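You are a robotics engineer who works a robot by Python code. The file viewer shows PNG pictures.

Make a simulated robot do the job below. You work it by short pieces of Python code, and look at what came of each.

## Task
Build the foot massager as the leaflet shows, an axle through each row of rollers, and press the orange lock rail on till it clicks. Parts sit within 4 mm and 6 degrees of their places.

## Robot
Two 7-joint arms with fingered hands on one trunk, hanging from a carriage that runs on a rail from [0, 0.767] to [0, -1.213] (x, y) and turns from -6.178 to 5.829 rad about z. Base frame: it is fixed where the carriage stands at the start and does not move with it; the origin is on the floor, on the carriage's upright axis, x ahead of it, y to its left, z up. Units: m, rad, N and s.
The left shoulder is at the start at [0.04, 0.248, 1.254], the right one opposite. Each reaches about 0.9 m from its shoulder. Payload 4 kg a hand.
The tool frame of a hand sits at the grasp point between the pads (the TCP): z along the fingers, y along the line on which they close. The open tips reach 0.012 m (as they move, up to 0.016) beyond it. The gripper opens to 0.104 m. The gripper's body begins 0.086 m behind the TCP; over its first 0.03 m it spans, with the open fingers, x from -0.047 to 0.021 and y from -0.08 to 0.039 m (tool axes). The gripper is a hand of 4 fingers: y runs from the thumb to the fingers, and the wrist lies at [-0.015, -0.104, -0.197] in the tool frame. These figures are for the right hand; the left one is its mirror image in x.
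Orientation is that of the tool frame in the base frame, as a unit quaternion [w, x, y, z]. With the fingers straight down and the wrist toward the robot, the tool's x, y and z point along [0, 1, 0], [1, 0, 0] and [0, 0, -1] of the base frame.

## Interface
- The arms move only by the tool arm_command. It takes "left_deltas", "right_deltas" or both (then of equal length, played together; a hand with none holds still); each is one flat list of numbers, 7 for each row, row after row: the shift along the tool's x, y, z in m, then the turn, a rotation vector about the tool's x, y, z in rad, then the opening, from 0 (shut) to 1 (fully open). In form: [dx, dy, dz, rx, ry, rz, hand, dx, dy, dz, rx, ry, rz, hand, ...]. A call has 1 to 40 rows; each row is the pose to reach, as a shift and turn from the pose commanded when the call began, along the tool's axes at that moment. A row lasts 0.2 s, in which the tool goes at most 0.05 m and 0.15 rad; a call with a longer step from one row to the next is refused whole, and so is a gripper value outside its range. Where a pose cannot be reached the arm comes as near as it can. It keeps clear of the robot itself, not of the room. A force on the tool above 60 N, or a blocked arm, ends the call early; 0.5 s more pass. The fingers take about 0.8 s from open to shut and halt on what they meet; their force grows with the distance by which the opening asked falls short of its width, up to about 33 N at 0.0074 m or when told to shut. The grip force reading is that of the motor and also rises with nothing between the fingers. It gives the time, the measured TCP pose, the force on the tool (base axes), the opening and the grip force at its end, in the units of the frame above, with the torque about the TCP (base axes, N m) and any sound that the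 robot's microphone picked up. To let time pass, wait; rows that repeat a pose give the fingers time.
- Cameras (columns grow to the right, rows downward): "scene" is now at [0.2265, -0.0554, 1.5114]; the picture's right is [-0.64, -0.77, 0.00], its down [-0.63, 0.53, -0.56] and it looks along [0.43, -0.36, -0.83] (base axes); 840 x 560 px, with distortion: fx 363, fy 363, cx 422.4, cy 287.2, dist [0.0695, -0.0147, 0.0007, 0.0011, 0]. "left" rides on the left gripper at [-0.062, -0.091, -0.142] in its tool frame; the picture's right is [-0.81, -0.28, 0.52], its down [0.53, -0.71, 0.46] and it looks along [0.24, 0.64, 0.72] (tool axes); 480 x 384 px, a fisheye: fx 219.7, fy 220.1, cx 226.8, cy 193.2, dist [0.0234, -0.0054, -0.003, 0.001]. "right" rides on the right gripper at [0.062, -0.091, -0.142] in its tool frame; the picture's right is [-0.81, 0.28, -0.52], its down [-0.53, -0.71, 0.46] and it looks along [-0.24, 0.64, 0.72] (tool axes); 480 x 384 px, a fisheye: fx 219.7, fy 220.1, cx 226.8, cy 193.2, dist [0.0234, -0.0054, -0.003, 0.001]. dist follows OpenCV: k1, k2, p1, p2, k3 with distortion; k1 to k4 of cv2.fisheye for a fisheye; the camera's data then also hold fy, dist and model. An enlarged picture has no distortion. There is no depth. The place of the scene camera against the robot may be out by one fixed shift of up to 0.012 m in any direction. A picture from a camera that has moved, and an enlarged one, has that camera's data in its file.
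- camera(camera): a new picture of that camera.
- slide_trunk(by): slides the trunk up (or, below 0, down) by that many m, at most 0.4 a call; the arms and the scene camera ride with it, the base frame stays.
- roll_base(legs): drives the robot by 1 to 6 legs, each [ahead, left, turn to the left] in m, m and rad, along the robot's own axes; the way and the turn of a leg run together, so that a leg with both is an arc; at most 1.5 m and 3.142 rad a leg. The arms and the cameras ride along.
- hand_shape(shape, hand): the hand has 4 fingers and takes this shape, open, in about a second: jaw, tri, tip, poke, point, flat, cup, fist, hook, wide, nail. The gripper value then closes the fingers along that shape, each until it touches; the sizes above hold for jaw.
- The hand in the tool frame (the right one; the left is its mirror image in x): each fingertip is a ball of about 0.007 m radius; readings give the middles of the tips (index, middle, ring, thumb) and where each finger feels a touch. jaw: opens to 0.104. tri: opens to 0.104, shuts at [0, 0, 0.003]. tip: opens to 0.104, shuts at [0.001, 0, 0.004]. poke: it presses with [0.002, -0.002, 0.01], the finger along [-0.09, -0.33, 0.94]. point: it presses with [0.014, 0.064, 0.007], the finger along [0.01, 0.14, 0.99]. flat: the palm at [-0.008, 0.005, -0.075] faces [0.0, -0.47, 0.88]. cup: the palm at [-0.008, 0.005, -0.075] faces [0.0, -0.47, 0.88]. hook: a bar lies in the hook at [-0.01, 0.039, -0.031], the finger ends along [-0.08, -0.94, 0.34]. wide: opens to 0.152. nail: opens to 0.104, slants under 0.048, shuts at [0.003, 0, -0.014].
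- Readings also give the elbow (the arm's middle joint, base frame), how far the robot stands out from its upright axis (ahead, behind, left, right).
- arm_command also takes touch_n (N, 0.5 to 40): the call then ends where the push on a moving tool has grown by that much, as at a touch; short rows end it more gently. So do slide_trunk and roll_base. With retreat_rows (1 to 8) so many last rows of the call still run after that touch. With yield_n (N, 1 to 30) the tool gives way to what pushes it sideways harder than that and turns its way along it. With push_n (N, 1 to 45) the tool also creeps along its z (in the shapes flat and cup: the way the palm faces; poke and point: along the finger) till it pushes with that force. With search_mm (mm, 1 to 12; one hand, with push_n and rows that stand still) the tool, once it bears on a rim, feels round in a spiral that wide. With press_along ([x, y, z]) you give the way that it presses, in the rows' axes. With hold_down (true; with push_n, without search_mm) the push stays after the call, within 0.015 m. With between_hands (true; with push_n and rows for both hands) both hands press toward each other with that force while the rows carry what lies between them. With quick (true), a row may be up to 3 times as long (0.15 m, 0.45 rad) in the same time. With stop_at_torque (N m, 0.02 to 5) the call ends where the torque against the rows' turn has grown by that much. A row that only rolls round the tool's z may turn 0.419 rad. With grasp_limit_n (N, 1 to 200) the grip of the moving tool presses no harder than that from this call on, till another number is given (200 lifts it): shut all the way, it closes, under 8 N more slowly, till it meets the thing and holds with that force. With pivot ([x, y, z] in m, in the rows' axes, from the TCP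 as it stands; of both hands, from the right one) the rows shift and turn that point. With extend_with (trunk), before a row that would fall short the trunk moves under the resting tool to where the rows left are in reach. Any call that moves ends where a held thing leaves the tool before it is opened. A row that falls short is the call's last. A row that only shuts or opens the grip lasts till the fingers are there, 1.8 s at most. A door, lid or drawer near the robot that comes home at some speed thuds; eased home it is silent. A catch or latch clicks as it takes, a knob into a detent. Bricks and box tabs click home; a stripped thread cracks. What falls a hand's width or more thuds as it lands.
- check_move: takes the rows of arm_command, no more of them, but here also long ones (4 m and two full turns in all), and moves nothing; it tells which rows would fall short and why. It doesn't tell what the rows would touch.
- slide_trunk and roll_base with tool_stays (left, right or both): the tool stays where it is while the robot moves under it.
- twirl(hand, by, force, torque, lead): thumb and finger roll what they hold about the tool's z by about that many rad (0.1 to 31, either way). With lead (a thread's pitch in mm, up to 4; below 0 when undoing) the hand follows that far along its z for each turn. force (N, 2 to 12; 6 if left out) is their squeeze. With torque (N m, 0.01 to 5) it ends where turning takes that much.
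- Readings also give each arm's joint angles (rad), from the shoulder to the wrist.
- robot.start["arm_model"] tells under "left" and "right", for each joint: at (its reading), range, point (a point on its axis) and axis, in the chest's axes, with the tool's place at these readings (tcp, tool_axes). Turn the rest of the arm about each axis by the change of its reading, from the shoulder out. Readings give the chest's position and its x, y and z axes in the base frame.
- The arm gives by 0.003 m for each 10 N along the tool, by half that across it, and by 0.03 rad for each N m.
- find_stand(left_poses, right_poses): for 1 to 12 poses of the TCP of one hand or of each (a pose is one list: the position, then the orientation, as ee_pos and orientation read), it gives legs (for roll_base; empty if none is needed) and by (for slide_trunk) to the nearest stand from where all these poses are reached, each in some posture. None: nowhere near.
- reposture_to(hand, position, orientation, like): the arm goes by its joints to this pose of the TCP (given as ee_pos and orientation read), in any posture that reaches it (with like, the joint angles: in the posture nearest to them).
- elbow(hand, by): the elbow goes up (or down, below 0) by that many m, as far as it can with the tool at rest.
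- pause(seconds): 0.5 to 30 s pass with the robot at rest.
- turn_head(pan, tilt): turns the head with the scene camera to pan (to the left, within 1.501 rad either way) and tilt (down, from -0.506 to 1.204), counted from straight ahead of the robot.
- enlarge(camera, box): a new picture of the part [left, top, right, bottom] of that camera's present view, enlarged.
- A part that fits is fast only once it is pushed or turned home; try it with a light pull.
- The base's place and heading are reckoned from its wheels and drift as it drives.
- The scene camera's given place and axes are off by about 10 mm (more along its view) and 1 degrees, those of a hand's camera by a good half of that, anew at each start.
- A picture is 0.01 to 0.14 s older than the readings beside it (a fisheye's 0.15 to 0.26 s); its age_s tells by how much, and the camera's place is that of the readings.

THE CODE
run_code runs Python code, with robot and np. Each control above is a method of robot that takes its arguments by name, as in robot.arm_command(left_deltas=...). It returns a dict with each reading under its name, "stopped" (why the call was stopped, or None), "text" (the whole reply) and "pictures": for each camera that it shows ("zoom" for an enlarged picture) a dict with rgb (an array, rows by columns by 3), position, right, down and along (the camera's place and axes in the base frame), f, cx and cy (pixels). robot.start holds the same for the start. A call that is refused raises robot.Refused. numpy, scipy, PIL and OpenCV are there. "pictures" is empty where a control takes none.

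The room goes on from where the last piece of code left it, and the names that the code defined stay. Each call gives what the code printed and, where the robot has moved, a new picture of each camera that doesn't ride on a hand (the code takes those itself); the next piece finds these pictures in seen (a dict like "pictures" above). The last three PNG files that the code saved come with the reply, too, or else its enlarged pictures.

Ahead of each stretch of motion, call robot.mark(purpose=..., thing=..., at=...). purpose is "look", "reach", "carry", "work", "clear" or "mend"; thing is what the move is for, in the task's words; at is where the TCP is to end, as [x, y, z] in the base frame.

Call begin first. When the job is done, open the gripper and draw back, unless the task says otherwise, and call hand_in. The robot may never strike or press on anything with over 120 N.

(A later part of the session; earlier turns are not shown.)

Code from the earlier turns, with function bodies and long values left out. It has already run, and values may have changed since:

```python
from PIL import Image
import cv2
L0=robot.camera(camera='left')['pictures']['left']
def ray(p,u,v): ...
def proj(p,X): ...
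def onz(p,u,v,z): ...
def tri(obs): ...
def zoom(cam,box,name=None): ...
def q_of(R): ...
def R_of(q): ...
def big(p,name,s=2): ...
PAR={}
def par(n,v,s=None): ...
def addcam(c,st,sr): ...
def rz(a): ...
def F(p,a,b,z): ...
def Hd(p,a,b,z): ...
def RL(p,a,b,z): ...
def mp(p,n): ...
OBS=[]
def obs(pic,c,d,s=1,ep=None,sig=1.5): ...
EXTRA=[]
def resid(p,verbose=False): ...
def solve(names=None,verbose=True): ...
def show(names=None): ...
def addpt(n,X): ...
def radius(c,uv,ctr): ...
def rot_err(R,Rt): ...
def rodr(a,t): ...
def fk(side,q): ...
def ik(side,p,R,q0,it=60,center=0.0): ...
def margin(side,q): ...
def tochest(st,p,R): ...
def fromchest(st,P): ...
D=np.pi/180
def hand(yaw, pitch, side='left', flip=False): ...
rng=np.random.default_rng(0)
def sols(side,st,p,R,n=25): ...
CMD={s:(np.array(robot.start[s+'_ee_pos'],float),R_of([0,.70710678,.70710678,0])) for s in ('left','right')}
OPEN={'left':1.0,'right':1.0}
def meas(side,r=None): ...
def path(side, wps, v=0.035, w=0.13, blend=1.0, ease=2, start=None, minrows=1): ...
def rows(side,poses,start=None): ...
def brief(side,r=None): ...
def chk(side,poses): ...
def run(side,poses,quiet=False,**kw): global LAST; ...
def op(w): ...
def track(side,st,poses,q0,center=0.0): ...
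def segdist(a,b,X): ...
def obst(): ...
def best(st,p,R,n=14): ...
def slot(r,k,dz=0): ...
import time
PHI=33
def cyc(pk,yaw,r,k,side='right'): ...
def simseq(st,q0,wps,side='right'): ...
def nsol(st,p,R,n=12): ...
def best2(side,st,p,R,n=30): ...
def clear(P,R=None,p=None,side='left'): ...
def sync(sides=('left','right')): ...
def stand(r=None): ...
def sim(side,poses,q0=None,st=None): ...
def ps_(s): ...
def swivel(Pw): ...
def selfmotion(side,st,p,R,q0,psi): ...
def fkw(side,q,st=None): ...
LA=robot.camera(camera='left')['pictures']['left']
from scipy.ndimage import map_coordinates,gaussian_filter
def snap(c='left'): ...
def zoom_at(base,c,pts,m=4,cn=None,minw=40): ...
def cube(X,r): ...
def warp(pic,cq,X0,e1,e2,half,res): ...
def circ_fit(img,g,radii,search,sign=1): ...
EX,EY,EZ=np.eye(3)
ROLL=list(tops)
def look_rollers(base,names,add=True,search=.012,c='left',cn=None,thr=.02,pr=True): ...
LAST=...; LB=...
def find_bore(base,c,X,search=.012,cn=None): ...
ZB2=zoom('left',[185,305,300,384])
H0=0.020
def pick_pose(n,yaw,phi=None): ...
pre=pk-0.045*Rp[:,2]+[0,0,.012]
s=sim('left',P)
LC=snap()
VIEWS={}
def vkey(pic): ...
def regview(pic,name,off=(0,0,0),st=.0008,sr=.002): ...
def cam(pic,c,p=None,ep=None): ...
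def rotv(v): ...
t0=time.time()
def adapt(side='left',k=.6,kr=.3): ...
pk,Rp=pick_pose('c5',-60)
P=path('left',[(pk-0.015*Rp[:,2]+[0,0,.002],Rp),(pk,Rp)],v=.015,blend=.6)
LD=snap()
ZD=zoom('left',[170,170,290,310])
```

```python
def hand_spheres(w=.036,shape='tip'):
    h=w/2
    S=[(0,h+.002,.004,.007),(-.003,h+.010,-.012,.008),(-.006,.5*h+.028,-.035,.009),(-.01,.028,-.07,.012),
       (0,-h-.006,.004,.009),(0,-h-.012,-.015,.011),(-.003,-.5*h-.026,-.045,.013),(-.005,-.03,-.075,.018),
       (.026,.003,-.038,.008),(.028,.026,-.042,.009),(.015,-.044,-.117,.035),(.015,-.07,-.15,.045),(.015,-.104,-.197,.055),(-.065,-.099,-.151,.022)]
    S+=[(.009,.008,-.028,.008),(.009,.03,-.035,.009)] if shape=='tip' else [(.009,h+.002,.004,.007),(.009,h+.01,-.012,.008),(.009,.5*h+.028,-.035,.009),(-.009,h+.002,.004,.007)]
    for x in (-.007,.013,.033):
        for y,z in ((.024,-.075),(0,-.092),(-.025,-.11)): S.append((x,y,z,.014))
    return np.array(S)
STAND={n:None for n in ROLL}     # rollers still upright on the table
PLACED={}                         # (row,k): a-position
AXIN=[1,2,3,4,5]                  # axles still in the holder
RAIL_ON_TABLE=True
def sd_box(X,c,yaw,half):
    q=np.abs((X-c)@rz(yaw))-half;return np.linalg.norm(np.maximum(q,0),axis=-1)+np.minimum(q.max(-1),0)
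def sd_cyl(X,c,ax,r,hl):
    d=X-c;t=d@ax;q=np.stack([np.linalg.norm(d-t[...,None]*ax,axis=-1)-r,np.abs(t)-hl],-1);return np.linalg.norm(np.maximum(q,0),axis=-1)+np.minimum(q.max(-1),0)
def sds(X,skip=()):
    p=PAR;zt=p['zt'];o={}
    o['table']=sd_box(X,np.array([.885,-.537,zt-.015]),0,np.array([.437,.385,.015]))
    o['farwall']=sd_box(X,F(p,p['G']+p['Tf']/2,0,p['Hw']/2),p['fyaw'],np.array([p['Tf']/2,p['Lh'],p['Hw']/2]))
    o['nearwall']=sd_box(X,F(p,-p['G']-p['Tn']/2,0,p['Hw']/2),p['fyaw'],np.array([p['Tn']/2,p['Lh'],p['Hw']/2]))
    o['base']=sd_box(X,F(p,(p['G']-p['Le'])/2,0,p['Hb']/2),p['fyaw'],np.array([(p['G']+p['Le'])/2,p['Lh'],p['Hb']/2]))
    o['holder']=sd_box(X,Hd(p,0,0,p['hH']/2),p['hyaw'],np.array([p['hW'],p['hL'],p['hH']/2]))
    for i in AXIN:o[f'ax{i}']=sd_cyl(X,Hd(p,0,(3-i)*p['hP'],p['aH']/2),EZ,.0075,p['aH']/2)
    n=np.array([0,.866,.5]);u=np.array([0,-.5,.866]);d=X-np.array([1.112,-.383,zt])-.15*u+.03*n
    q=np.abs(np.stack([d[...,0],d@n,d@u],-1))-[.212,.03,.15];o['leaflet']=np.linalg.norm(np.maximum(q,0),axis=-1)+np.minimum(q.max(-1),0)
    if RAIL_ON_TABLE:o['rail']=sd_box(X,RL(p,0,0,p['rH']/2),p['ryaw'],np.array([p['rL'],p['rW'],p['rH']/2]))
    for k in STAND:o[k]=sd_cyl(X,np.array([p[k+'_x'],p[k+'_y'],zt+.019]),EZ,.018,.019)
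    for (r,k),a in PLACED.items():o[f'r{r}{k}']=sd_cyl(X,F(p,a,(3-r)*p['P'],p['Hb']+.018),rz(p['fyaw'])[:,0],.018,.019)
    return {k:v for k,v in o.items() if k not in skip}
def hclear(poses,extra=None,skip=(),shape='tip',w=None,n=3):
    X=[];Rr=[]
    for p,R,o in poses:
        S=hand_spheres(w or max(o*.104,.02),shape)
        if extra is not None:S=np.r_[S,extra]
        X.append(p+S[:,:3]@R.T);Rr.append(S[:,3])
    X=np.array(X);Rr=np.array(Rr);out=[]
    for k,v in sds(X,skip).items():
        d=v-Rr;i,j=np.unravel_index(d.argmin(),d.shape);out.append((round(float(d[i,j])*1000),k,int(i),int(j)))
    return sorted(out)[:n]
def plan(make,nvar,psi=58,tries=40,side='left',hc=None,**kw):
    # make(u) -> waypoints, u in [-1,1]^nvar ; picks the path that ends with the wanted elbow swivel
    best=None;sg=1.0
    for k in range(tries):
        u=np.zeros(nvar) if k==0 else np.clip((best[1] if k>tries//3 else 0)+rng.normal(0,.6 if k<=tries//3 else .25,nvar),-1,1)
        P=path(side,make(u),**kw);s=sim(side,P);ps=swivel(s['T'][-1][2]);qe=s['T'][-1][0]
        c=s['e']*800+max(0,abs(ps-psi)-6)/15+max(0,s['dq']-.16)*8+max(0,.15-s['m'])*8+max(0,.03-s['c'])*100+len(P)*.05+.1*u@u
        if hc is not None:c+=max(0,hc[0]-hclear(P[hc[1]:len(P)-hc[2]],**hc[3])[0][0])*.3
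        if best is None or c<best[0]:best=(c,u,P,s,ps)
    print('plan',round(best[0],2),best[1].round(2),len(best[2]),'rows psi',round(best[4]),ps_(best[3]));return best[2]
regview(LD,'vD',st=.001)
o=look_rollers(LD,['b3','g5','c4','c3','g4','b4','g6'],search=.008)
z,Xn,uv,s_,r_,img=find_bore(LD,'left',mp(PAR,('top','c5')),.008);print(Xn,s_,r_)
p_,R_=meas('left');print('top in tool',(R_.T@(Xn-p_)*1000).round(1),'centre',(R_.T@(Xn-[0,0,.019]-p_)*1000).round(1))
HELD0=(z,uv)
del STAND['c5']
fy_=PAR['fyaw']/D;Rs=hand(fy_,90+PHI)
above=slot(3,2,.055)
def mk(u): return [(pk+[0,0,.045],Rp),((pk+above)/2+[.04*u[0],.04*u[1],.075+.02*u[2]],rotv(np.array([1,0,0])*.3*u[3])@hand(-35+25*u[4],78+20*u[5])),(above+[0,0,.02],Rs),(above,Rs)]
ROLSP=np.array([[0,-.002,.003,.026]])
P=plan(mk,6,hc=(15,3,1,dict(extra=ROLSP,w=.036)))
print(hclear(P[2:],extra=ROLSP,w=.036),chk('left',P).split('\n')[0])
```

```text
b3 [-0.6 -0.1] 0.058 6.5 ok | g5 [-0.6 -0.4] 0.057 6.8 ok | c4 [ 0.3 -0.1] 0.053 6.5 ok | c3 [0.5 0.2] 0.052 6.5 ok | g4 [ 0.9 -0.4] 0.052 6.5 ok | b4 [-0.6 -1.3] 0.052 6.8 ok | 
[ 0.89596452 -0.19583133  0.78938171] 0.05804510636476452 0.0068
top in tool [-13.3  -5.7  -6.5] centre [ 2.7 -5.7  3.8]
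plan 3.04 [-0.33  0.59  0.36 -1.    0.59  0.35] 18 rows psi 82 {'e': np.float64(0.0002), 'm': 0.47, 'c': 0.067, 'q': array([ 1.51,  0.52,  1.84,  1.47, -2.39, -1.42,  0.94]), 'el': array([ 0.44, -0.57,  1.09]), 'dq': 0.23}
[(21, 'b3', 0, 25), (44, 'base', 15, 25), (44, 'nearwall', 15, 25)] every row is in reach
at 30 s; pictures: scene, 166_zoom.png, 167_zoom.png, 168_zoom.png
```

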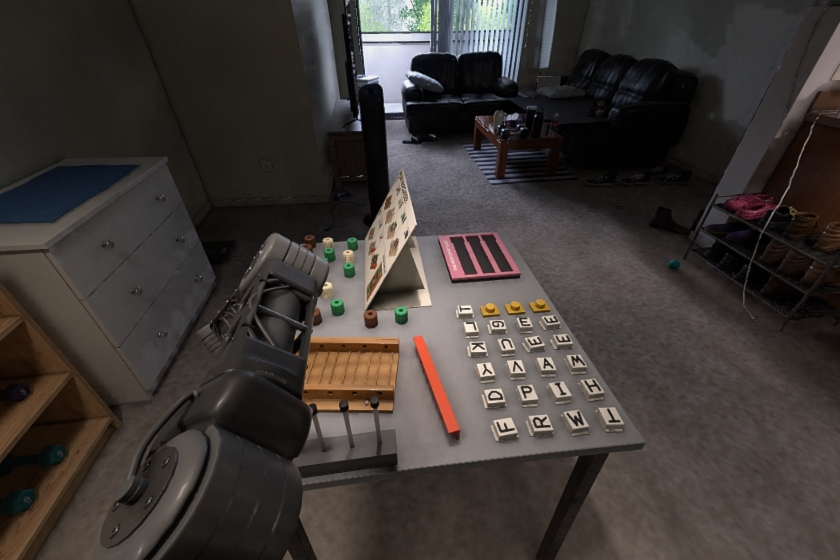

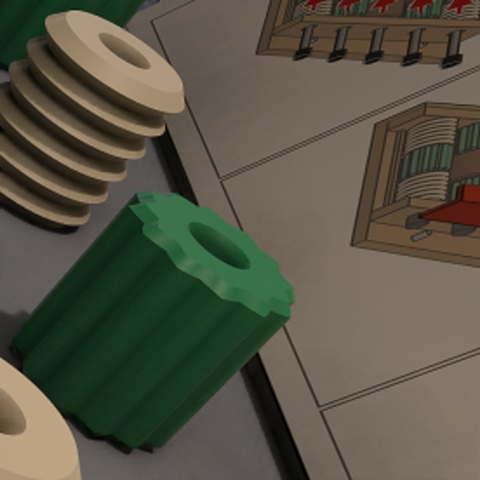

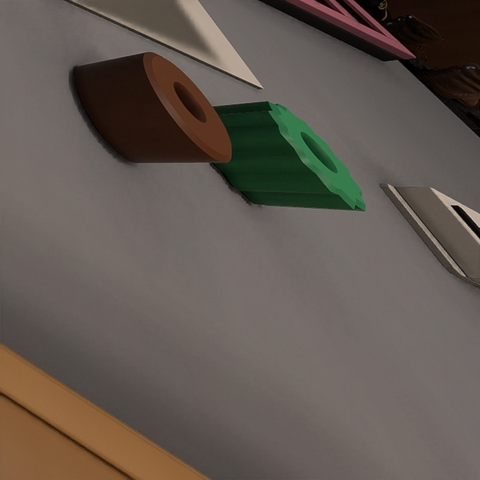

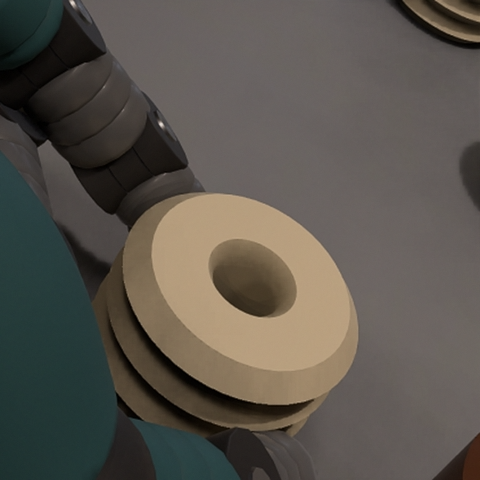

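```python
def tiny(): Image.new('RGB',(8,8)).save('t.png')
def post(p,R,qseed,psi=58,side='left'):
    q,e,P=selfmotion(side,stand(),p,R,qseed,psi);return q
QPICK=np.array([2.08,1.43,1.77,1.4,-.56,-1.2,-1.0]);QPLACE=np.array([1.8,.75,2.05,1.5,.35,1.15,-1.95])
def jvia(qa,qb,zmin,n=5,side='left',bump=0.0):
    out=[];z=[fkw(side,qa+(qb-qa)*t)[0][2] for t in np.linspace(0,1,n+2)[1:-1]]
    need=max(0,max((zmin-zz)/max(np.sin(np.pi*t),.7) for zz,t in zip(z,np.linspace(0,1,n+2)[1:-1])))+bump
    for t in np.linspace(0,1,n+2)[1:-1]:
        p,R,_=fkw(side,qa+(qb-qa)*t);out.append((p+[0,0,need*np.sin(np.pi*t)],R))
    return out
def plan_swing(head,tail,qseed,zmin,psi=58,tries=25,hc=None,**kw):
    # head/tail: waypoint lists before and after the joint-like swing
    Ph=path('left',head,**kw) if head else [(*CMD['left'],OPEN['left'])];qa=sim('left',Ph)['T'][-1][0]
    cache={}
    def mk(u):
        qb=post(tail[0][0],tail[0][1],qseed,psi+20*round(u[0],1)) if round(u[0],1) not in cache else cache[round(u[0],1)]
        cache[round(u[0],1)]=qb
        V=jvia(qa,qb,zmin,bump=.01*abs(u[4]));n=len(V)
        V=[(p,rotv(.12*u[1:4]*np.sin(np.pi*(i+1)/(n+1)))@R) for i,(p,R) in enumerate(V)]
        return list(head)+V+list(tail)
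    return plan(mk,5,psi=psi,tries=tries,hc=hc,**kw)
P=plan_swing([(pk+[0,0,.05],Rp)],[(above+[0,0,.015],Rs),(above,Rs)],QPLACE,PAR['zt']+.085,hc=(15,3,1,dict(extra=ROLSP,w=.036)))
print(hclear(P[2:],extra=ROLSP,w=.036),chk('left',P).split('\n')[0])
for t,p in zip(sim('left',P)['T'],P):print(t[0].round(2),p[0].round(3),round(swivel(t[2])))
tiny()
```

```text
plan 1.77 [ 1.    0.81 -0.56 -0.13 -0.1 ] 23 rows psi 49 {'e': np.float64(0.0002), 'm': 0.56, 'c': 0.066, 'q': array([ 1.96,  0.66,  2.01,  1.47,  0.23,  1.24, -1.87]), 'el': array([ 0.48, -0.53,  1.2 ]), 'dq': 0.17}
[(38, 'b3', 0, 25), (41, 'farwall', 16, 25), (44, 'base', 20, 25)] every row is in reach
[ 2.12  1.45  1.84  1.32 -0.57 -1.14 -1.05] [ 0.902 -0.191  0.787] 48
[ 2.1   1.39  1.8   1.37 -0.55 -1.16 -1.  ] [ 0.904 -0.19   0.812] 52
[ 2.08  1.33  1.77  1.41 -0.51 -1.1  -1.01] [ 0.912 -0.182  0.828] 54
[ 2.06  1.29  1.77  1.43 -0.45 -1.   -1.08] [ 0.924 -0.173  0.836] 55
[ 2.04  1.25  1.78  1.43 -0.38 -0.89 -1.16] [ 0.936 -0.162  0.843] 55
[ 2.02  1.22  1.79  1.43 -0.29 -0.77 -1.26] [ 0.946 -0.152  0.851] 56
[ 1.98  1.17  1.81  1.45 -0.19 -0.66 -1.36] [ 0.951 -0.143  0.86 ] 57
[ 1.92  1.12  1.84  1.46 -0.06 -0.53 -1.46] [ 0.953 -0.135  0.869] 59
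[ 1.83  1.07  1.87  1.46  0.07 -0.41 -1.56] [ 0.953 -0.128  0.878] 63
[ 1.72  1.01  1.9   1.47  0.18 -0.26 -1.61] [ 0.946 -0.125  0.885] 67
[ 1.63  0.93  1.9   1.48  0.25 -0.1  -1.63] [ 0.933 -0.125  0.89 ] 72
[ 1.58  0.87  1.89  1.48  0.27  0.07 -1.62] [ 0.918 -0.128  0.894] 76
[ 1.6   0.82  1.87  1.49  0.26  0.24 -1.63] [ 0.897 -0.139  0.894] 76
[ 1.63  0.78  1.86  1.49  0.24  0.39 -1.65] [ 0.874 -0.152  0.891] 75
[ 1.67  0.74  1.85  1.49  0.22  0.54 -1.68] [ 0.85  -0.168  0.887] 72
[ 1.73  0.71  1.85  1.5   0.21  0.67 -1.72] [ 0.824 -0.189  0.881] 69
[ 1.78  0.69  1.86  1.5   0.21  0.79 -1.75] [ 0.799 -0.211  0.875] 66
[ 1.82  0.67  1.88  1.49  0.2   0.91 -1.78] [ 0.775 -0.233  0.869] 63
[ 1.87  0.66  1.89  1.49  0.2   1.01 -1.82] [ 0.75  -0.257  0.864] 59
[ 1.92  0.65  1.92  1.49  0.21  1.1  -1.85] [ 0.727 -0.281  0.859] 56
[ 1.96  0.64  1.95  1.49  0.22  1.19 -1.87] [ 0.704 -0.305  0.854] 52
[ 1.97  0.65  1.98  1.48  0.22  1.24 -1.87] [ 0.689 -0.321  0.844] 50
[ 1.96  0.66  2.01  1.47  0.23  1.24 -1.87] [ 0.685 -0.325  0.835] 49
at 30 s; pictures: scene, t.png
```

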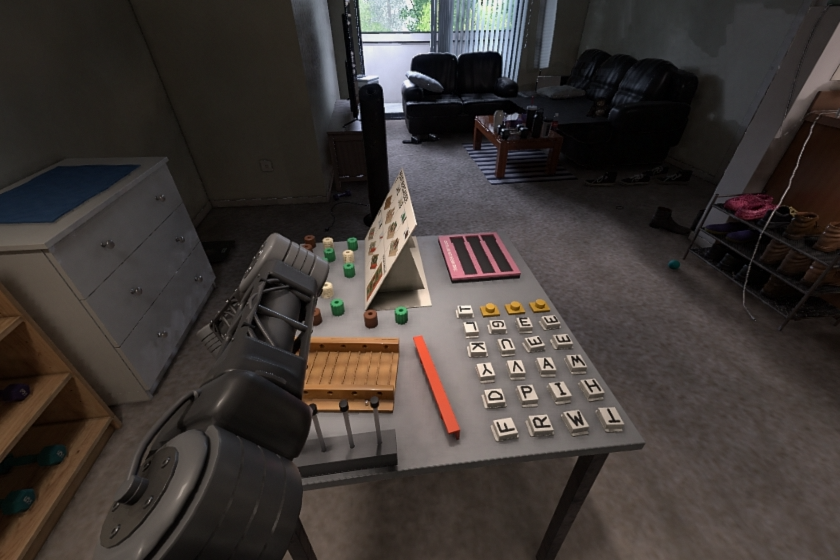

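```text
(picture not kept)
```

```python
robot.mark(purpose='carry',thing='cream roller to row 3, middle',at=slot(3,2).tolist())
run('left',P);adapt(k=.3)
LE=snap();big(LE,'a');ZE=zoom('left',[170,170,290,310]);big(ZE,'b')
```

```text
t34.7 stop=None pos=[ 0.6841 -0.3265  0.8395] err=[-1.  -1.6  4.1] rerr=[-0.2 -0.  -0. ] F=[-0.5, -0.8, -0.9] w=0.0287 g=15.3 q=[1.993, 0.66, 2.007, 1.478, 0.195, 1.243, -1.85] el=[0.4751, -0.522, 1.2074] chest=[-0.0007, -0.2717, 1.1188]
    ['left_touch: [[-0.001, 0.0153, 0.0047], -, -, [-0.0012, -0.0198, 0.0032]]', "left joints allow a turn about the tool's z of: [1.222, -1.047]"]
at 35 s; pictures: scene, a.png, b.png
```

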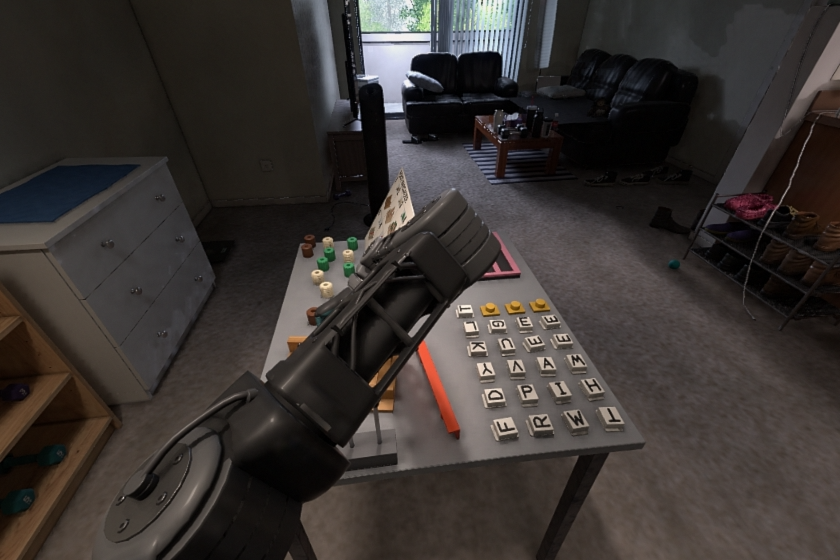

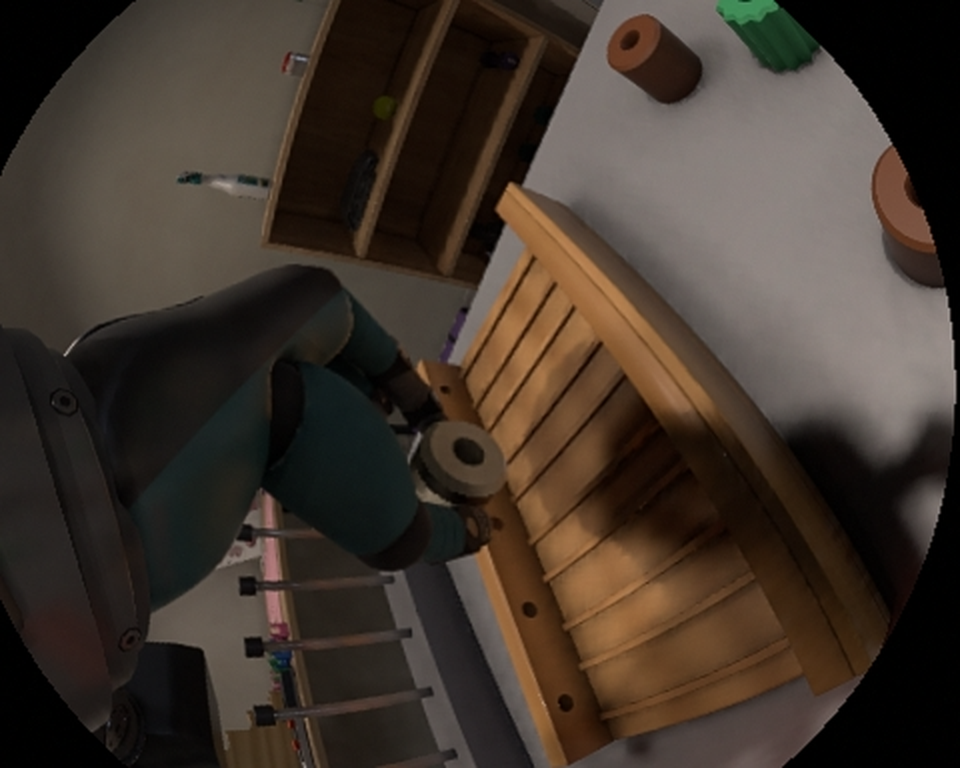

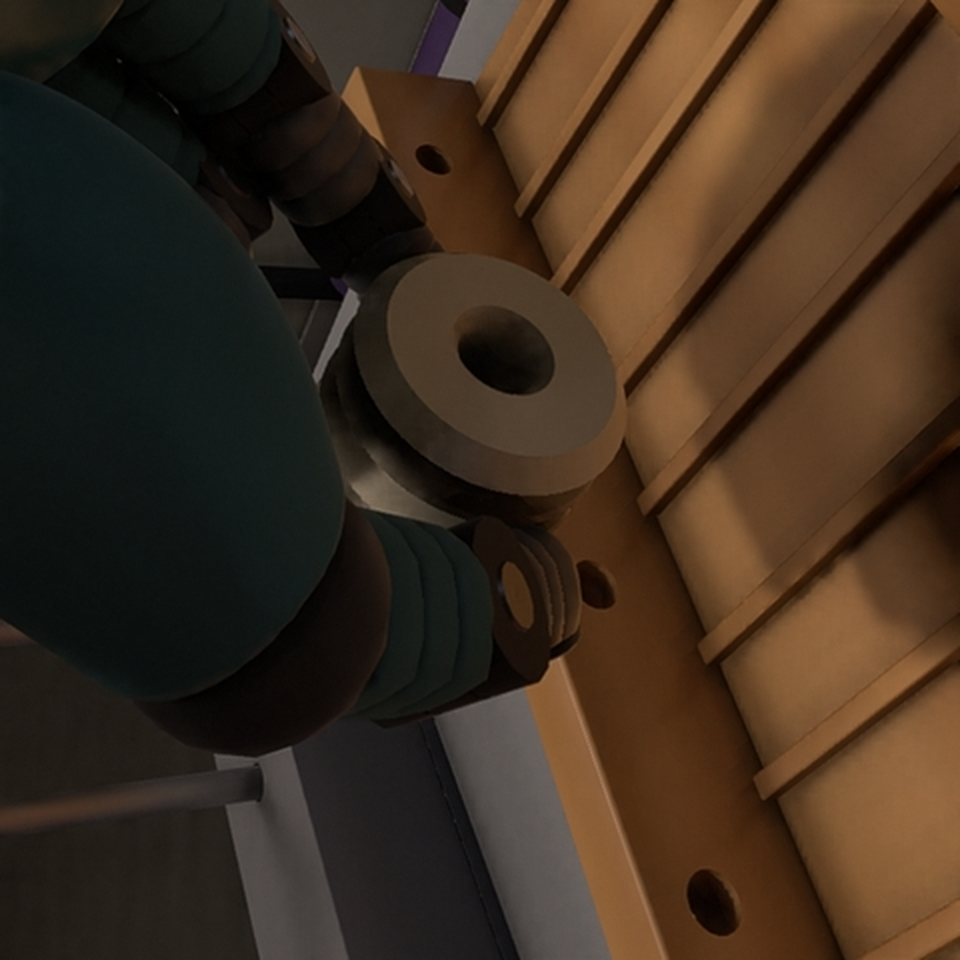

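```python
_mp=mp
def mp(p,n):
    k=n[0]
    if k=='nhi': return F(p,-p['G'],(3-n[1])*p['P'],p['Hh'])
    if k=='nbi': return F(p,-p['G'],n[1]*p['Lh'],p['Hb'])
    if k=='nrib': return F(p,-p['G'],(3-n[1])*p['P']+n[2]*p['ribb'],p['ribh'])
    return _mp(p,n)
def overlay(z,names,fn,c='left',s=2,gamma=.7):
    im=cv2.resize(z['rgb'],None,fx=s,fy=s,interpolation=cv2.INTER_CUBIC)[...,::-1];im=(255*(im/255.)**gamma).astype(np.uint8).copy()
    pts=[mp(PAR,n) if isinstance(n,tuple) else n for n in names];uv=(proj(cam(z,c),pts)+.5)*s-.5
    for u,v in uv:
        if np.isfinite(u) and abs(u)<5000 and abs(v)<5000: cv2.drawMarker(im,(int(round(u)),int(round(v))),(0,255,0),cv2.MARKER_CROSS,9,1)
    cv2.imwrite(fn+'.png',im);return uv
regview(LE,'vE',st=.001)
o=look_rollers(LE,['b3','g5'],search=.008)
ZE1=zoom('left',[235,80,295,140]);print(overlay(ZE1,[('fto',1),('fti',1)],'a').round())
ZE2=zoom('left',[255,290,335,384]);print(overlay(ZE2,[('nhi',4),('nhi',5),('nti',-1),('nbi',-1),('nrib',5,-1),('nrib',5,1)],'b').round())
print((proj(cam(ZE,'left'),[mp(PAR,n) for n in [('nhi',1),('nhi',3),('nhi',4),('nti',1),('nbi',1),('nrib',3,1),('nrib',3,-1),('nrib',4,1)]])*2+.5).round())
```

```text
b3 [ 0.5 -2.7] 0.058 6.5 ok | 
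[[293. 249.]
 [188. 471.]]
[[182. 102.]
 [323. 478.]
 [370. 805.]
 [531. 698.]
 [457. 565.]
 [359. 328.]]
[[426. 163.]
 [584. 588.]
 [702. 905.]
 [350.  70.]
 [468.  84.]
 [635. 511.]
 [696. 658.]
 [751. 790.]]
at 35 s; pictures: a.png, b.png
```

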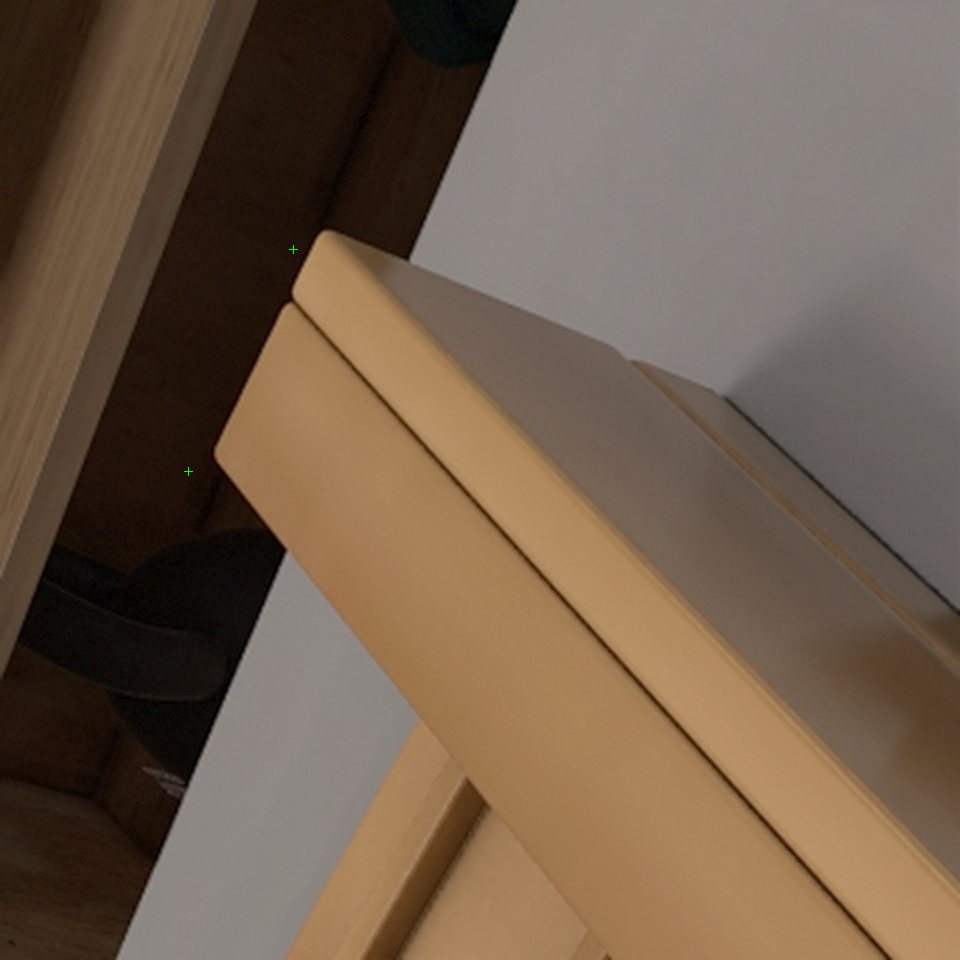

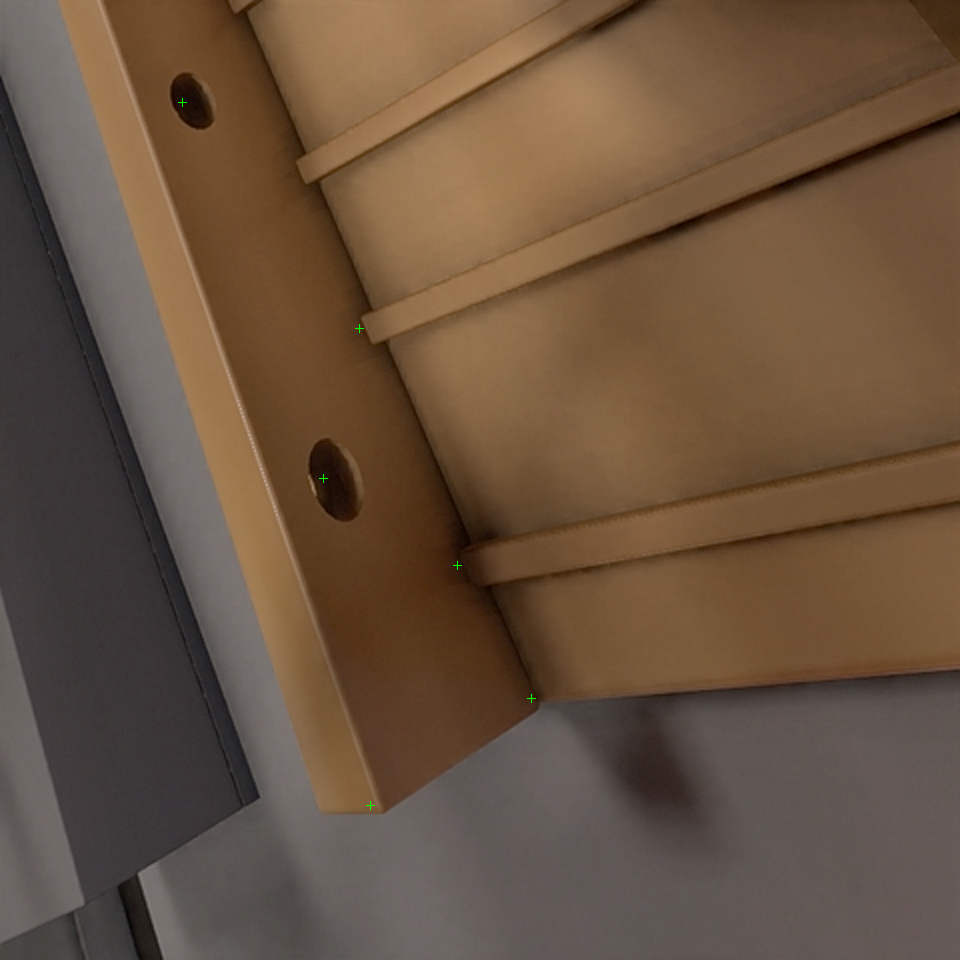

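```python
obs(ZE1,'left',{('fto',1):(326,227),('fti',1):(212,456)},2,sig=2.5)
obs(ZE2,'left',{('nhi',4):(193,101),('nhi',5):(336,480),('nti',-1):(383,815),('nbi',-1):(541,705),('nrib',5,-1):(467,567),('nrib',5,1):(367,330),('nrib',4,-1):(301,172),('nto',-1):(320,815)},2,sig=1.2)
obs(ZE,'left',{('nhi',1):(432,159),('nhi',3):(596,585),('nhi',4):(713,902),('nti',1):(359,67),('nbi',1):(473,82),('nrib',3,1):(642,508),('nrib',3,-1):(702,654),('nrib',4,1):(758,788)},2,sig=1.2)
pD,RD=p_.copy(),R_.copy()
par('held_x',Xn[0],.02);par('held_y',Xn[1],.02)
OBS.append((HELD0[0],'left',None,[(('top','held'),tuple(HELD0[1]))],1.0))
EXTRA.append(lambda p:((RD.T@(mp(p,('top','held'))-pD-np.array([p[f'vD_t{i}'] for i in range(3)])))[1]+.0024)/.0008)
t0=time.time();SD=solve(verbose=False);print(time.time()-t0)
show([n for n in PAR if n.startswith(('left','vD_t','vE','vC_t','vB_t'))]+'zt fx fy fyaw G P Hr Hh Hb Hw Tn ribb ribh hP c4_x c4_y'.split())
print('centre in tool',(RD.T@(mp(PAR,('top','held'))-[0,0,.019]-pD)*1000).round(1))
def rep():
    for pic,c,ep,d,sig in OBS:
        q=cam(pic,c,PAR,ep);e=proj(q,[mp(PAR,n) for n,_ in d])-np.array([x for _,x in d])
        if np.abs(e).max()>2.5*sig: print(c,VIEWS.get(vkey(pic)),[(n,x.round(1).tolist()) for (n,_),x in zip(d,e) if np.abs(x).max()>2.5*sig])
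rep();tiny()
```

```text
12.690036535263062
left_t0 -0.0011±0.0009, left_r0 0.0010±0.0015, left_t1 -0.0010±0.0010, left_r1 0.0015±0.0017, left_t2 0.0029±0.0009, left_r2 0.0022±0.0020, vB_t0 -0.0001±0.0006, vB_t1 0.0004±0.0006, vB_t2 -0.0004±0.0006, vC_t0 0.0001±0.0006, vC_t1 0.0000±0.0007, vC_t2 0.0009±0.0008, vD_t0 0.0006±0.0006, vD_t1 -0.0000±0.0006, vD_t2 -0.0002±0.0007, vE_t0 -0.0001±0.0009, vE_r0 0.0010±0.0016, vE_t1 -0.0004±0.0008, vE_r1 -0.0027±0.0019, vE_t2 0.0002±0.0009, vE_r2 0.0003±0.0016, zt 0.7519±0.0013, fx 0.6875±0.0009, fy -0.3222±0.0011, fyaw -0.1509±0.0024, G 0.0606±0.0002, P 0.0521±0.0002, Hr 0.0379±0.0006, Hh 0.0314±0.0004, Hb 0.0108±0.0004, Hw 0.0426±0.0005, Tn 0.0135±0.0003, ribb 0.0145±0.0001, ribh 0.0140±0.0004, hP 0.0500±0.0002, c4_x 1.0001±0.0011, c4_y -0.2685±0.0012
centre in tool [ 3.1 -2.2  2.4]
at 35 s; pictures: t.png
```

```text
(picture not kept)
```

```python
AXT=np.array([np.cos(PHI*D),0,np.sin(PHI*D)])   # the roller's former down direction in the tool frame
def held_centre(base,top_guess,axial=None,y=None):
    # centre of the held roller in the tool frame, from its upper bore and the touch points
    p,R=meas('left');X=p+R@top_guess;z=zoom_at(base,'left',cube(X,.02),m=0);cq=cam(z,'left')
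    e2=R@np.cross(AXT,EY);img,g=warp(z,cq,X,R@EY,e2,.018,.00015);s,a,b,r=circ_fit(img,g,[.0062,.0065,.0068,.0071],.008)
    T=R.T@(X+a*R@EY+b*e2-p);o=R.T@(cq['position']-p)
    t=LAST.get('left_touch');ym=None
    import re
    l=[x for x in LAST['text'].split('\n') if x.startswith('left_touch')]
    if l:
        tt=[np.array(eval(m)) for m in re.findall(r'\[[-0-9., ]+\]',l[0])]
        if len(tt)==2: ym=(tt[0][1]+tt[1][1])/2
    return T+.019*AXT,ym,round(s,3),r
top0=RD.T@(mp(PAR,('top','held'))-pD)
C,ym,s_,r_=held_centre(LE,top0);print((C*1000).round(1),ym,s_,r_)
def place_pose(r,a,C,dz=.001,db=0):
    R=hand(PAR['fyaw']/D,90+PHI);return F(PAR,a,(3-r)*PAR['P']+db,PAR['Hb']+.018+dz)-R@C,R
adapt(k=.7,kr=.5)
pp,Rs=place_pose(3,0,C,.0015)
P=path('left',[(pp+[0,0,.03],Rs),(pp,Rs)],v=.014,blend=.8)
print(hclear(P,w=.036))
run('left',P)
LF=snap();ZF2=zoom('left',[170,170,310,330]);big(ZF2,'a')
```

```text
[ 2.9 -0.6  2.7] -0.002250000000000001 0.051 0.0068
[(8, 'base', 5, 4), (19, 'table', 5, 4), (26, 'farwall', 5, 6)]
t36.3 stop=None pos=[ 0.6913 -0.3186  0.7821] err=[-0.2  3.6 -0.8] rerr=[-0.2 -0.  -0.1] F=[0.7, -0.5, 0.4] w=0.0287 g=15.3 q=[1.873, 0.757, 2.142, 1.381, 0.202, 1.199, -1.796] el=[0.4987, -0.5093, 1.1691] chest=[-0.0006, -0.2717, 1.1188]
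    ['left_touch: [[-0.0005, 0.0149, 0.004], -, -, [-0.0018, -0.02, 0.0031]]', "left joints allow a turn about the tool's z of: [1.396, -1.047]"]
at 36 s; pictures: scene, a.png
```

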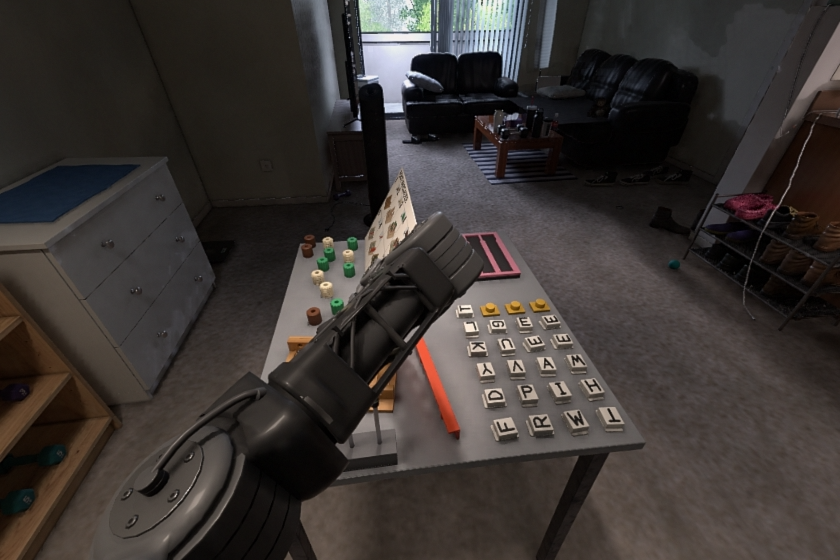

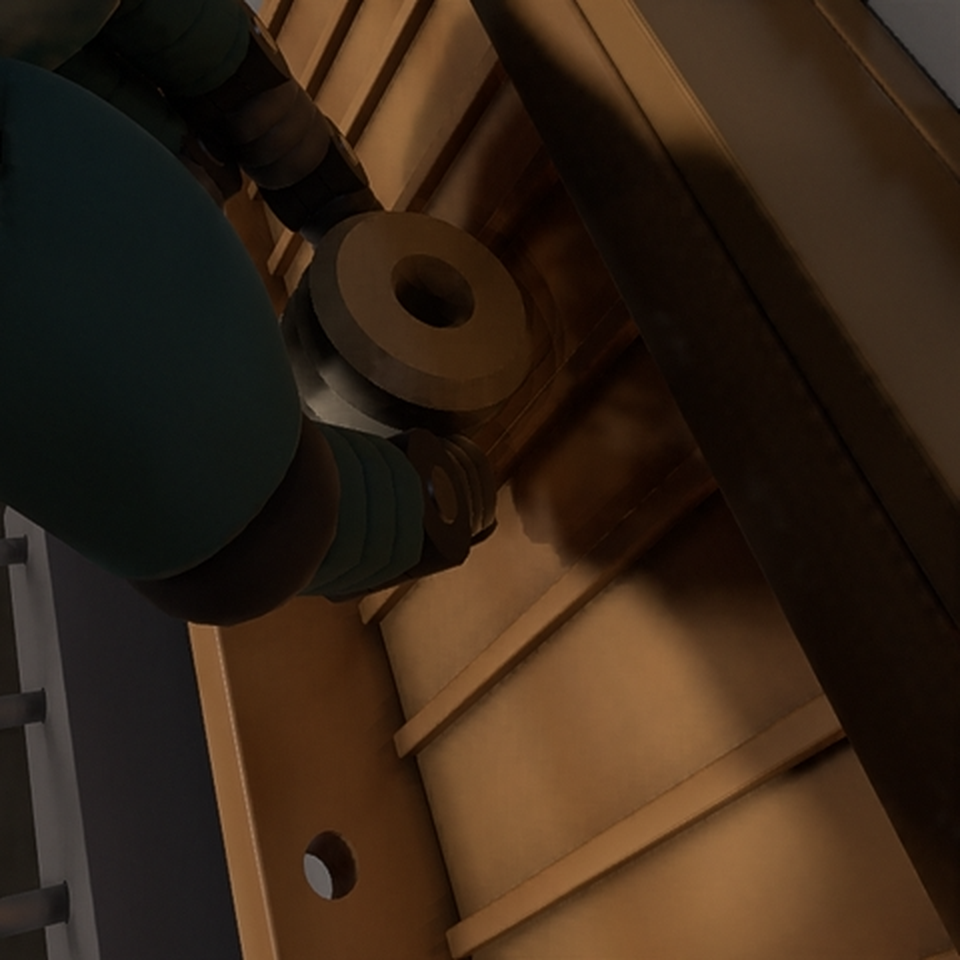

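```python
def frame_edges():
    p=PAR;G,Lh,Hb,Hw,Tn,Tf,Le=p['G'],p['Lh'],p['Hb'],p['Hw'],p['Tn'],p['Tf'],p['Le'];E=[]
    def line(a,b,step=.008):
        a=np.array(a);b=np.array(b);L=np.linalg.norm(b-a);n=max(2,int(L/step))
        for t in (np.arange(n)+.5)/n:E.append((*(a+(b-a)*t),*((b-a)/L)))
    for a in (G,G+Tf,-G,-G-Tn): line((a,-Lh,Hw),(a,Lh,Hw))
    line((-Le,-Lh,Hb),(-Le,Lh,Hb));line((-G-Tn,-Lh,Hb),(-G-Tn,Lh,Hb));line((G,-Lh,Hb),(G,Lh,Hb),.011);line((-G,-Lh,Hb),(-G,Lh,Hb),.011)
    for s in (-1,1):
        line((-G,s*Lh,Hb),(G,s*Lh,Hb));line((G,s*Lh,Hw),(G+Tf,s*Lh,Hw),.004);line((-G,s*Lh,Hw),(-G-Tn,s*Lh,Hw),.004)
        for a in (G,-G,-G-Tn): line((a,s*Lh,Hb),(a,s*Lh,Hw),.005)
    for r in range(1,6):
        b=(3-r)*p['P']
        for s in (-1,1):
            for w in (-1,1): line((-G,b+s*p['ribb']+w*.0016,p['ribh']),(G,b+s*p['ribb']+w*.0016,p['ribh']),.02)
        for a,rad in ((-G,.0043),(-G-Tn,.0064),(G,.0064)):
            for t in np.arange(0,6.28,.52): E.append((a,b+rad*np.cos(t),p['Hh']+rad*np.sin(t),0,-np.sin(t),np.cos(t)))
    E=np.array(E);Rz=rz(p['fyaw']);return F(p,0,0,0)+E[:,:3]@Rz.T,E[:,3:]@Rz.T
def visible(o,X,hand_on=True,extra=None,skip=('table',),shape='tip'):
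    d=o-X;L=np.linalg.norm(d,axis=1);d=d/L[:,None];ts=np.r_[np.arange(.002,.03,.002),np.arange(.03,.25,.006)]
    Y=X[:,None]+d[:,None]*np.minimum(ts[None],L[:,None])[...,None];vis=np.ones(len(X),bool)
    for k,v in sds(Y,skip).items(): vis&=v.min(1)>(-.0004 if k in('farwall','nearwall','base') else .002)
    if hand_on:
        p,R=meas('left');S=hand_spheres(LAST['left_width']+.006,shape);S=S[~((S[:,0]<-.06)|(S[:,2]<-.14))]
        if extra is not None:S=np.r_[S,extra]
        for s in S:
            c=p+R@s[:3];t=np.clip(((c-X)*d).sum(1),0,L);vis&=np.linalg.norm(X+d*t[:,None]-c,axis=1)>s[3]+.005
    return vis
def edge_fit(pics,X,T,c='left',sr=.003,vis=None,fn=None,rng_=(.004,.002,.0012),dof=None,ctr=None):
    # shift (and small turn) that lays model edges X (tangents T) on the pictures; returns the shift of the MODEL
    ctr=X.mean(0) if ctr is None else ctr;x=np.zeros(6);IM=[]
    for z in pics: IM.append(gaussian_filter(np.log(z['rgb'].astype(float)+12),(1,1,0)))
    for rr in rng_:
        J=[];b=[];W=[];dbg=[]
        for z,im in zip(pics,IM):
            cq=cam(z,c);Xc=(X-ctr)@rotv(x[3:]).T+ctr+x[:3];dep=(Xc-cq['position'])@cq['along'];ok=dep>.03
            uv=np.full((len(X),2),-99.);uv[ok]=proj(cq,Xc[ok]);ok&=(uv>8).all(1)&(uv[:,0]<im.shape[1]-8)&(uv[:,1]<im.shape[0]-8)
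            if vis is not None: ok&=vis
            if ok.sum()==0: dbg.append(np.zeros((0,2)));continue
            Xo=Xc[ok];u=uv[ok];t=proj(cq,Xo+1e-4*T[ok])-u;t/=np.linalg.norm(t,axis=1)[:,None];n=t[:,::-1]*[1,-1]
            Jp=np.stack([((proj(cq,Xo+1e-4*e)-u)*n).sum(1)/1e-4 for e in np.eye(3)],1);k=np.linalg.norm(Jp,axis=1)
            s=np.linspace(-1,1,41)[None]*(rr*k)[:,None];g=0
            for tt in (-2,0,2):
                Pp=u[:,None]+s[...,None]*n[:,None]+tt*t[:,None];smp=lambda o:np.stack([map_coordinates(im[...,ch],[Pp[...,1]+o*n[:,None,1],Pp[...,0]+o*n[:,None,0]],order=1,mode='nearest') for ch in range(3)],-1)
                g=g+smp(1)-smp(-1)
            g=np.linalg.norm(g,axis=-1)/3;gw=np.sqrt(g)*np.exp(-.5*(np.linspace(-1,1,41)/.8)**2);j=gw.argmax(1);gi=g[np.arange(len(j)),j];good=(gi>.06)&(j>0)&(j<40)
            Jn=Jp/k[:,None];J.append(np.c_[Jn,np.cross(Xo-ctr,Jn)][good]);b.append((s[np.arange(len(j)),j]/k)[good]);W.append(np.minimum(gi[good]/.15,1));dbg.append((u+s[np.arange(len(j)),j][:,None]*n)[good])
        J=np.concatenate(J);b=np.concatenate(b);W=np.concatenate(W);pr=np.array([1/.01]*3+[1/sr]*3) if dof is None else 1/np.array(dof);dx=np.zeros(6)
        for it in range(12):
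            r=b-J@dx;w=W/(1+(r/(rr*.25))**2)/(.001)**2;H=(J.T*w)@J+np.diag(pr**2);dx=np.linalg.solve(H,(J.T*w)@b-pr**2*x)
        x+=dx
    r=b-J@dx
    if fn:
        z=pics[0];im=cv2.resize(z['rgb'],None,fx=2,fy=2)[...,::-1];im=(255*(im/255.)**.6).astype(np.uint8).copy();Xc=(X-ctr)@rotv(x[3:]).T+ctr+x[:3];cq=cam(z,c);ok=((Xc-cq['position'])@cq['along']>.03)&(vis if vis is not None else True)
        for u,v in proj(cq,Xc[ok])*2+.5:
            if abs(u)<4000 and abs(v)<4000:cv2.circle(im,(int(u),int(v)),2,(0,255,0),-1)
        cv2.imwrite(fn+'.png',im)
    return x,np.sqrt(np.diag(np.linalg.inv(H))),len(b),float(np.median(np.abs(r))),ctr
def frame_fit(base,boxes,extra=None,fn=None,ctr=None,shape='tip',**kw):
    pics=[zoom('left',b) for b in boxes];X,T=frame_edges();vis=visible(cam(base,'left')['position'],X,extra=extra,shape=shape)
    x,sd,n,med,ctr=edge_fit(pics,X,T,vis=vis,fn=fn,ctr=meas('left')[0] if ctr is None else ctr,**kw)
    print('frame seen at',(x[:3]*1000).round(1),'mm, turn',(x[3:]/D).round(2),'sd',(sd[:3]*1000).round(1),n,'pts, med',round(med*1000,2));return x
x=frame_fit(LF,[[170,170,330,384],[200,60,340,220],[280,200,420,384]],extra=np.array([[0,-.002,.003,.024]]),fn='a')
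```

```text
frame seen at [ 1.3 -0.1 -1.3] mm, turn [0.06 0.04 0.03] sd [0.3 0.1 0.2] 300 pts, med 0.15
at 36 s; pictures: a.png
```

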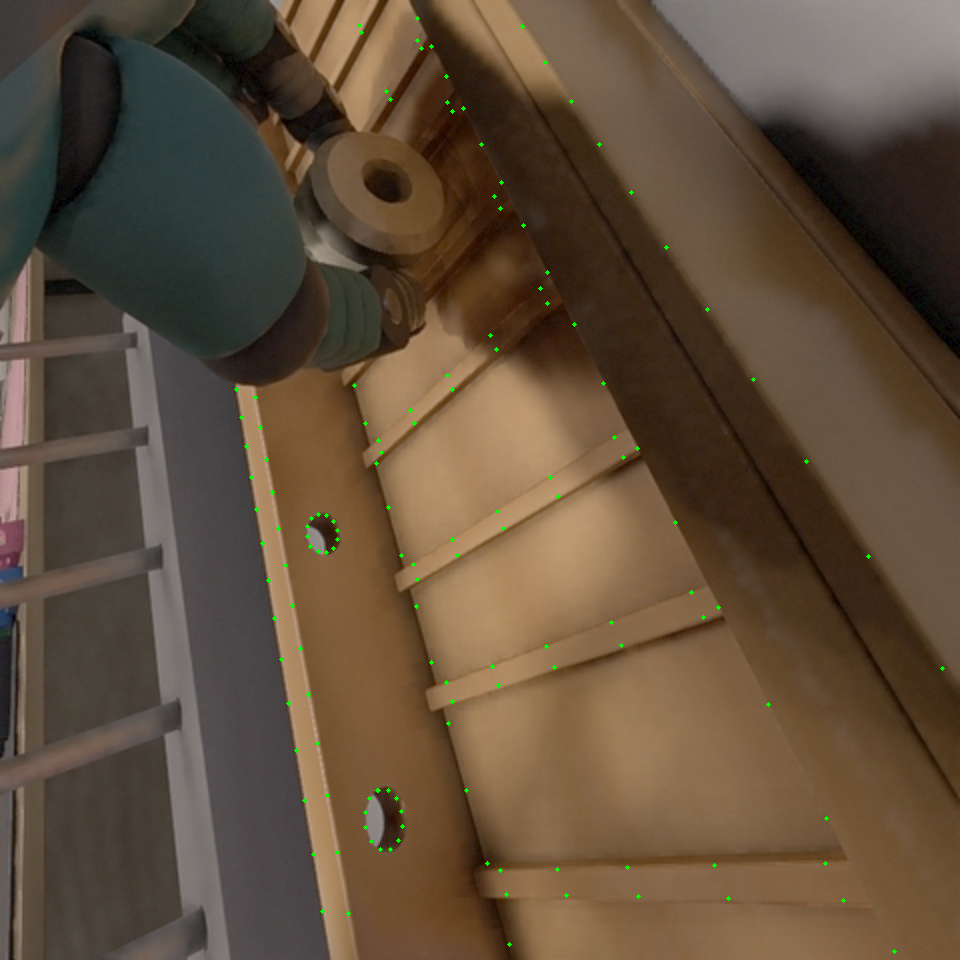

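```python
p0=meas('left')[0];pc,Rc=CMD['left'];d=np.array([.0015,-.002,-.001])
run('left',[(pc+d*.6,Rc,0),(pc+d,Rc,0)]);print('moved',((meas('left')[0]-p0)*1000).round(1))
robot.mark(purpose='clear',thing='cream roller',at=(pc+[0,0,.05]).tolist())
run('left',[(pc+d,Rc,op(.043))]);print('moved',((meas('left')[0]-p0)*1000).round(1),LAST['left_fingertips'])
ZF2=zoom('left',[170,170,310,330]);big(ZF2,'a')
```

```text
t36.8 stop=None pos=[ 0.6919 -0.3219  0.7806] err=[-1.1  2.3 -1.3] rerr=[-0.2 -0.  -0.1] F=[-0.4, 1.4, 2.9] w=0.0286 g=15.2 q=[1.869, 0.757, 2.145, 1.375, 0.202, 1.203, -1.792] el=[0.495, -0.5115, 1.1672] chest=[-0.0005, -0.2715, 1.1188]
    ['left_touch: [[-0.0016, 0.0154, 0.004], -, -, [0.0004, -0.0198, 0.0028]]', "left joints allow a turn about the tool's z of: [1.396, -1.047]"]
moved [ 0.6 -3.3 -1.5]
t38.1 stop=None pos=[ 0.6937 -0.3231  0.7807] err=[ 0.7  1.1 -1.2] rerr=[-0.2 -0.  -0.3] F=[0.0, 0.8, -0.5] w=0.0432 g=0.0 q=[1.868, 0.757, 2.145, 1.374, 0.204, 1.203, -1.792] el=[0.495, -0.5115, 1.1672] chest=[-0.0006, -0.2716, 1.1188]
    ["left joints allow a turn about the tool's z of: [1.396, -1.047]"]
moved [ 2.4 -4.5 -1.4] [[-0.0009, 0.0291, 0.0037], [0.009, -0.0031, -0.0479], [0.0259, -0.0078, -0.0565], [-0.0004, -0.0296, 0.0024]]
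at 38 s; pictures: scene, a.png
```

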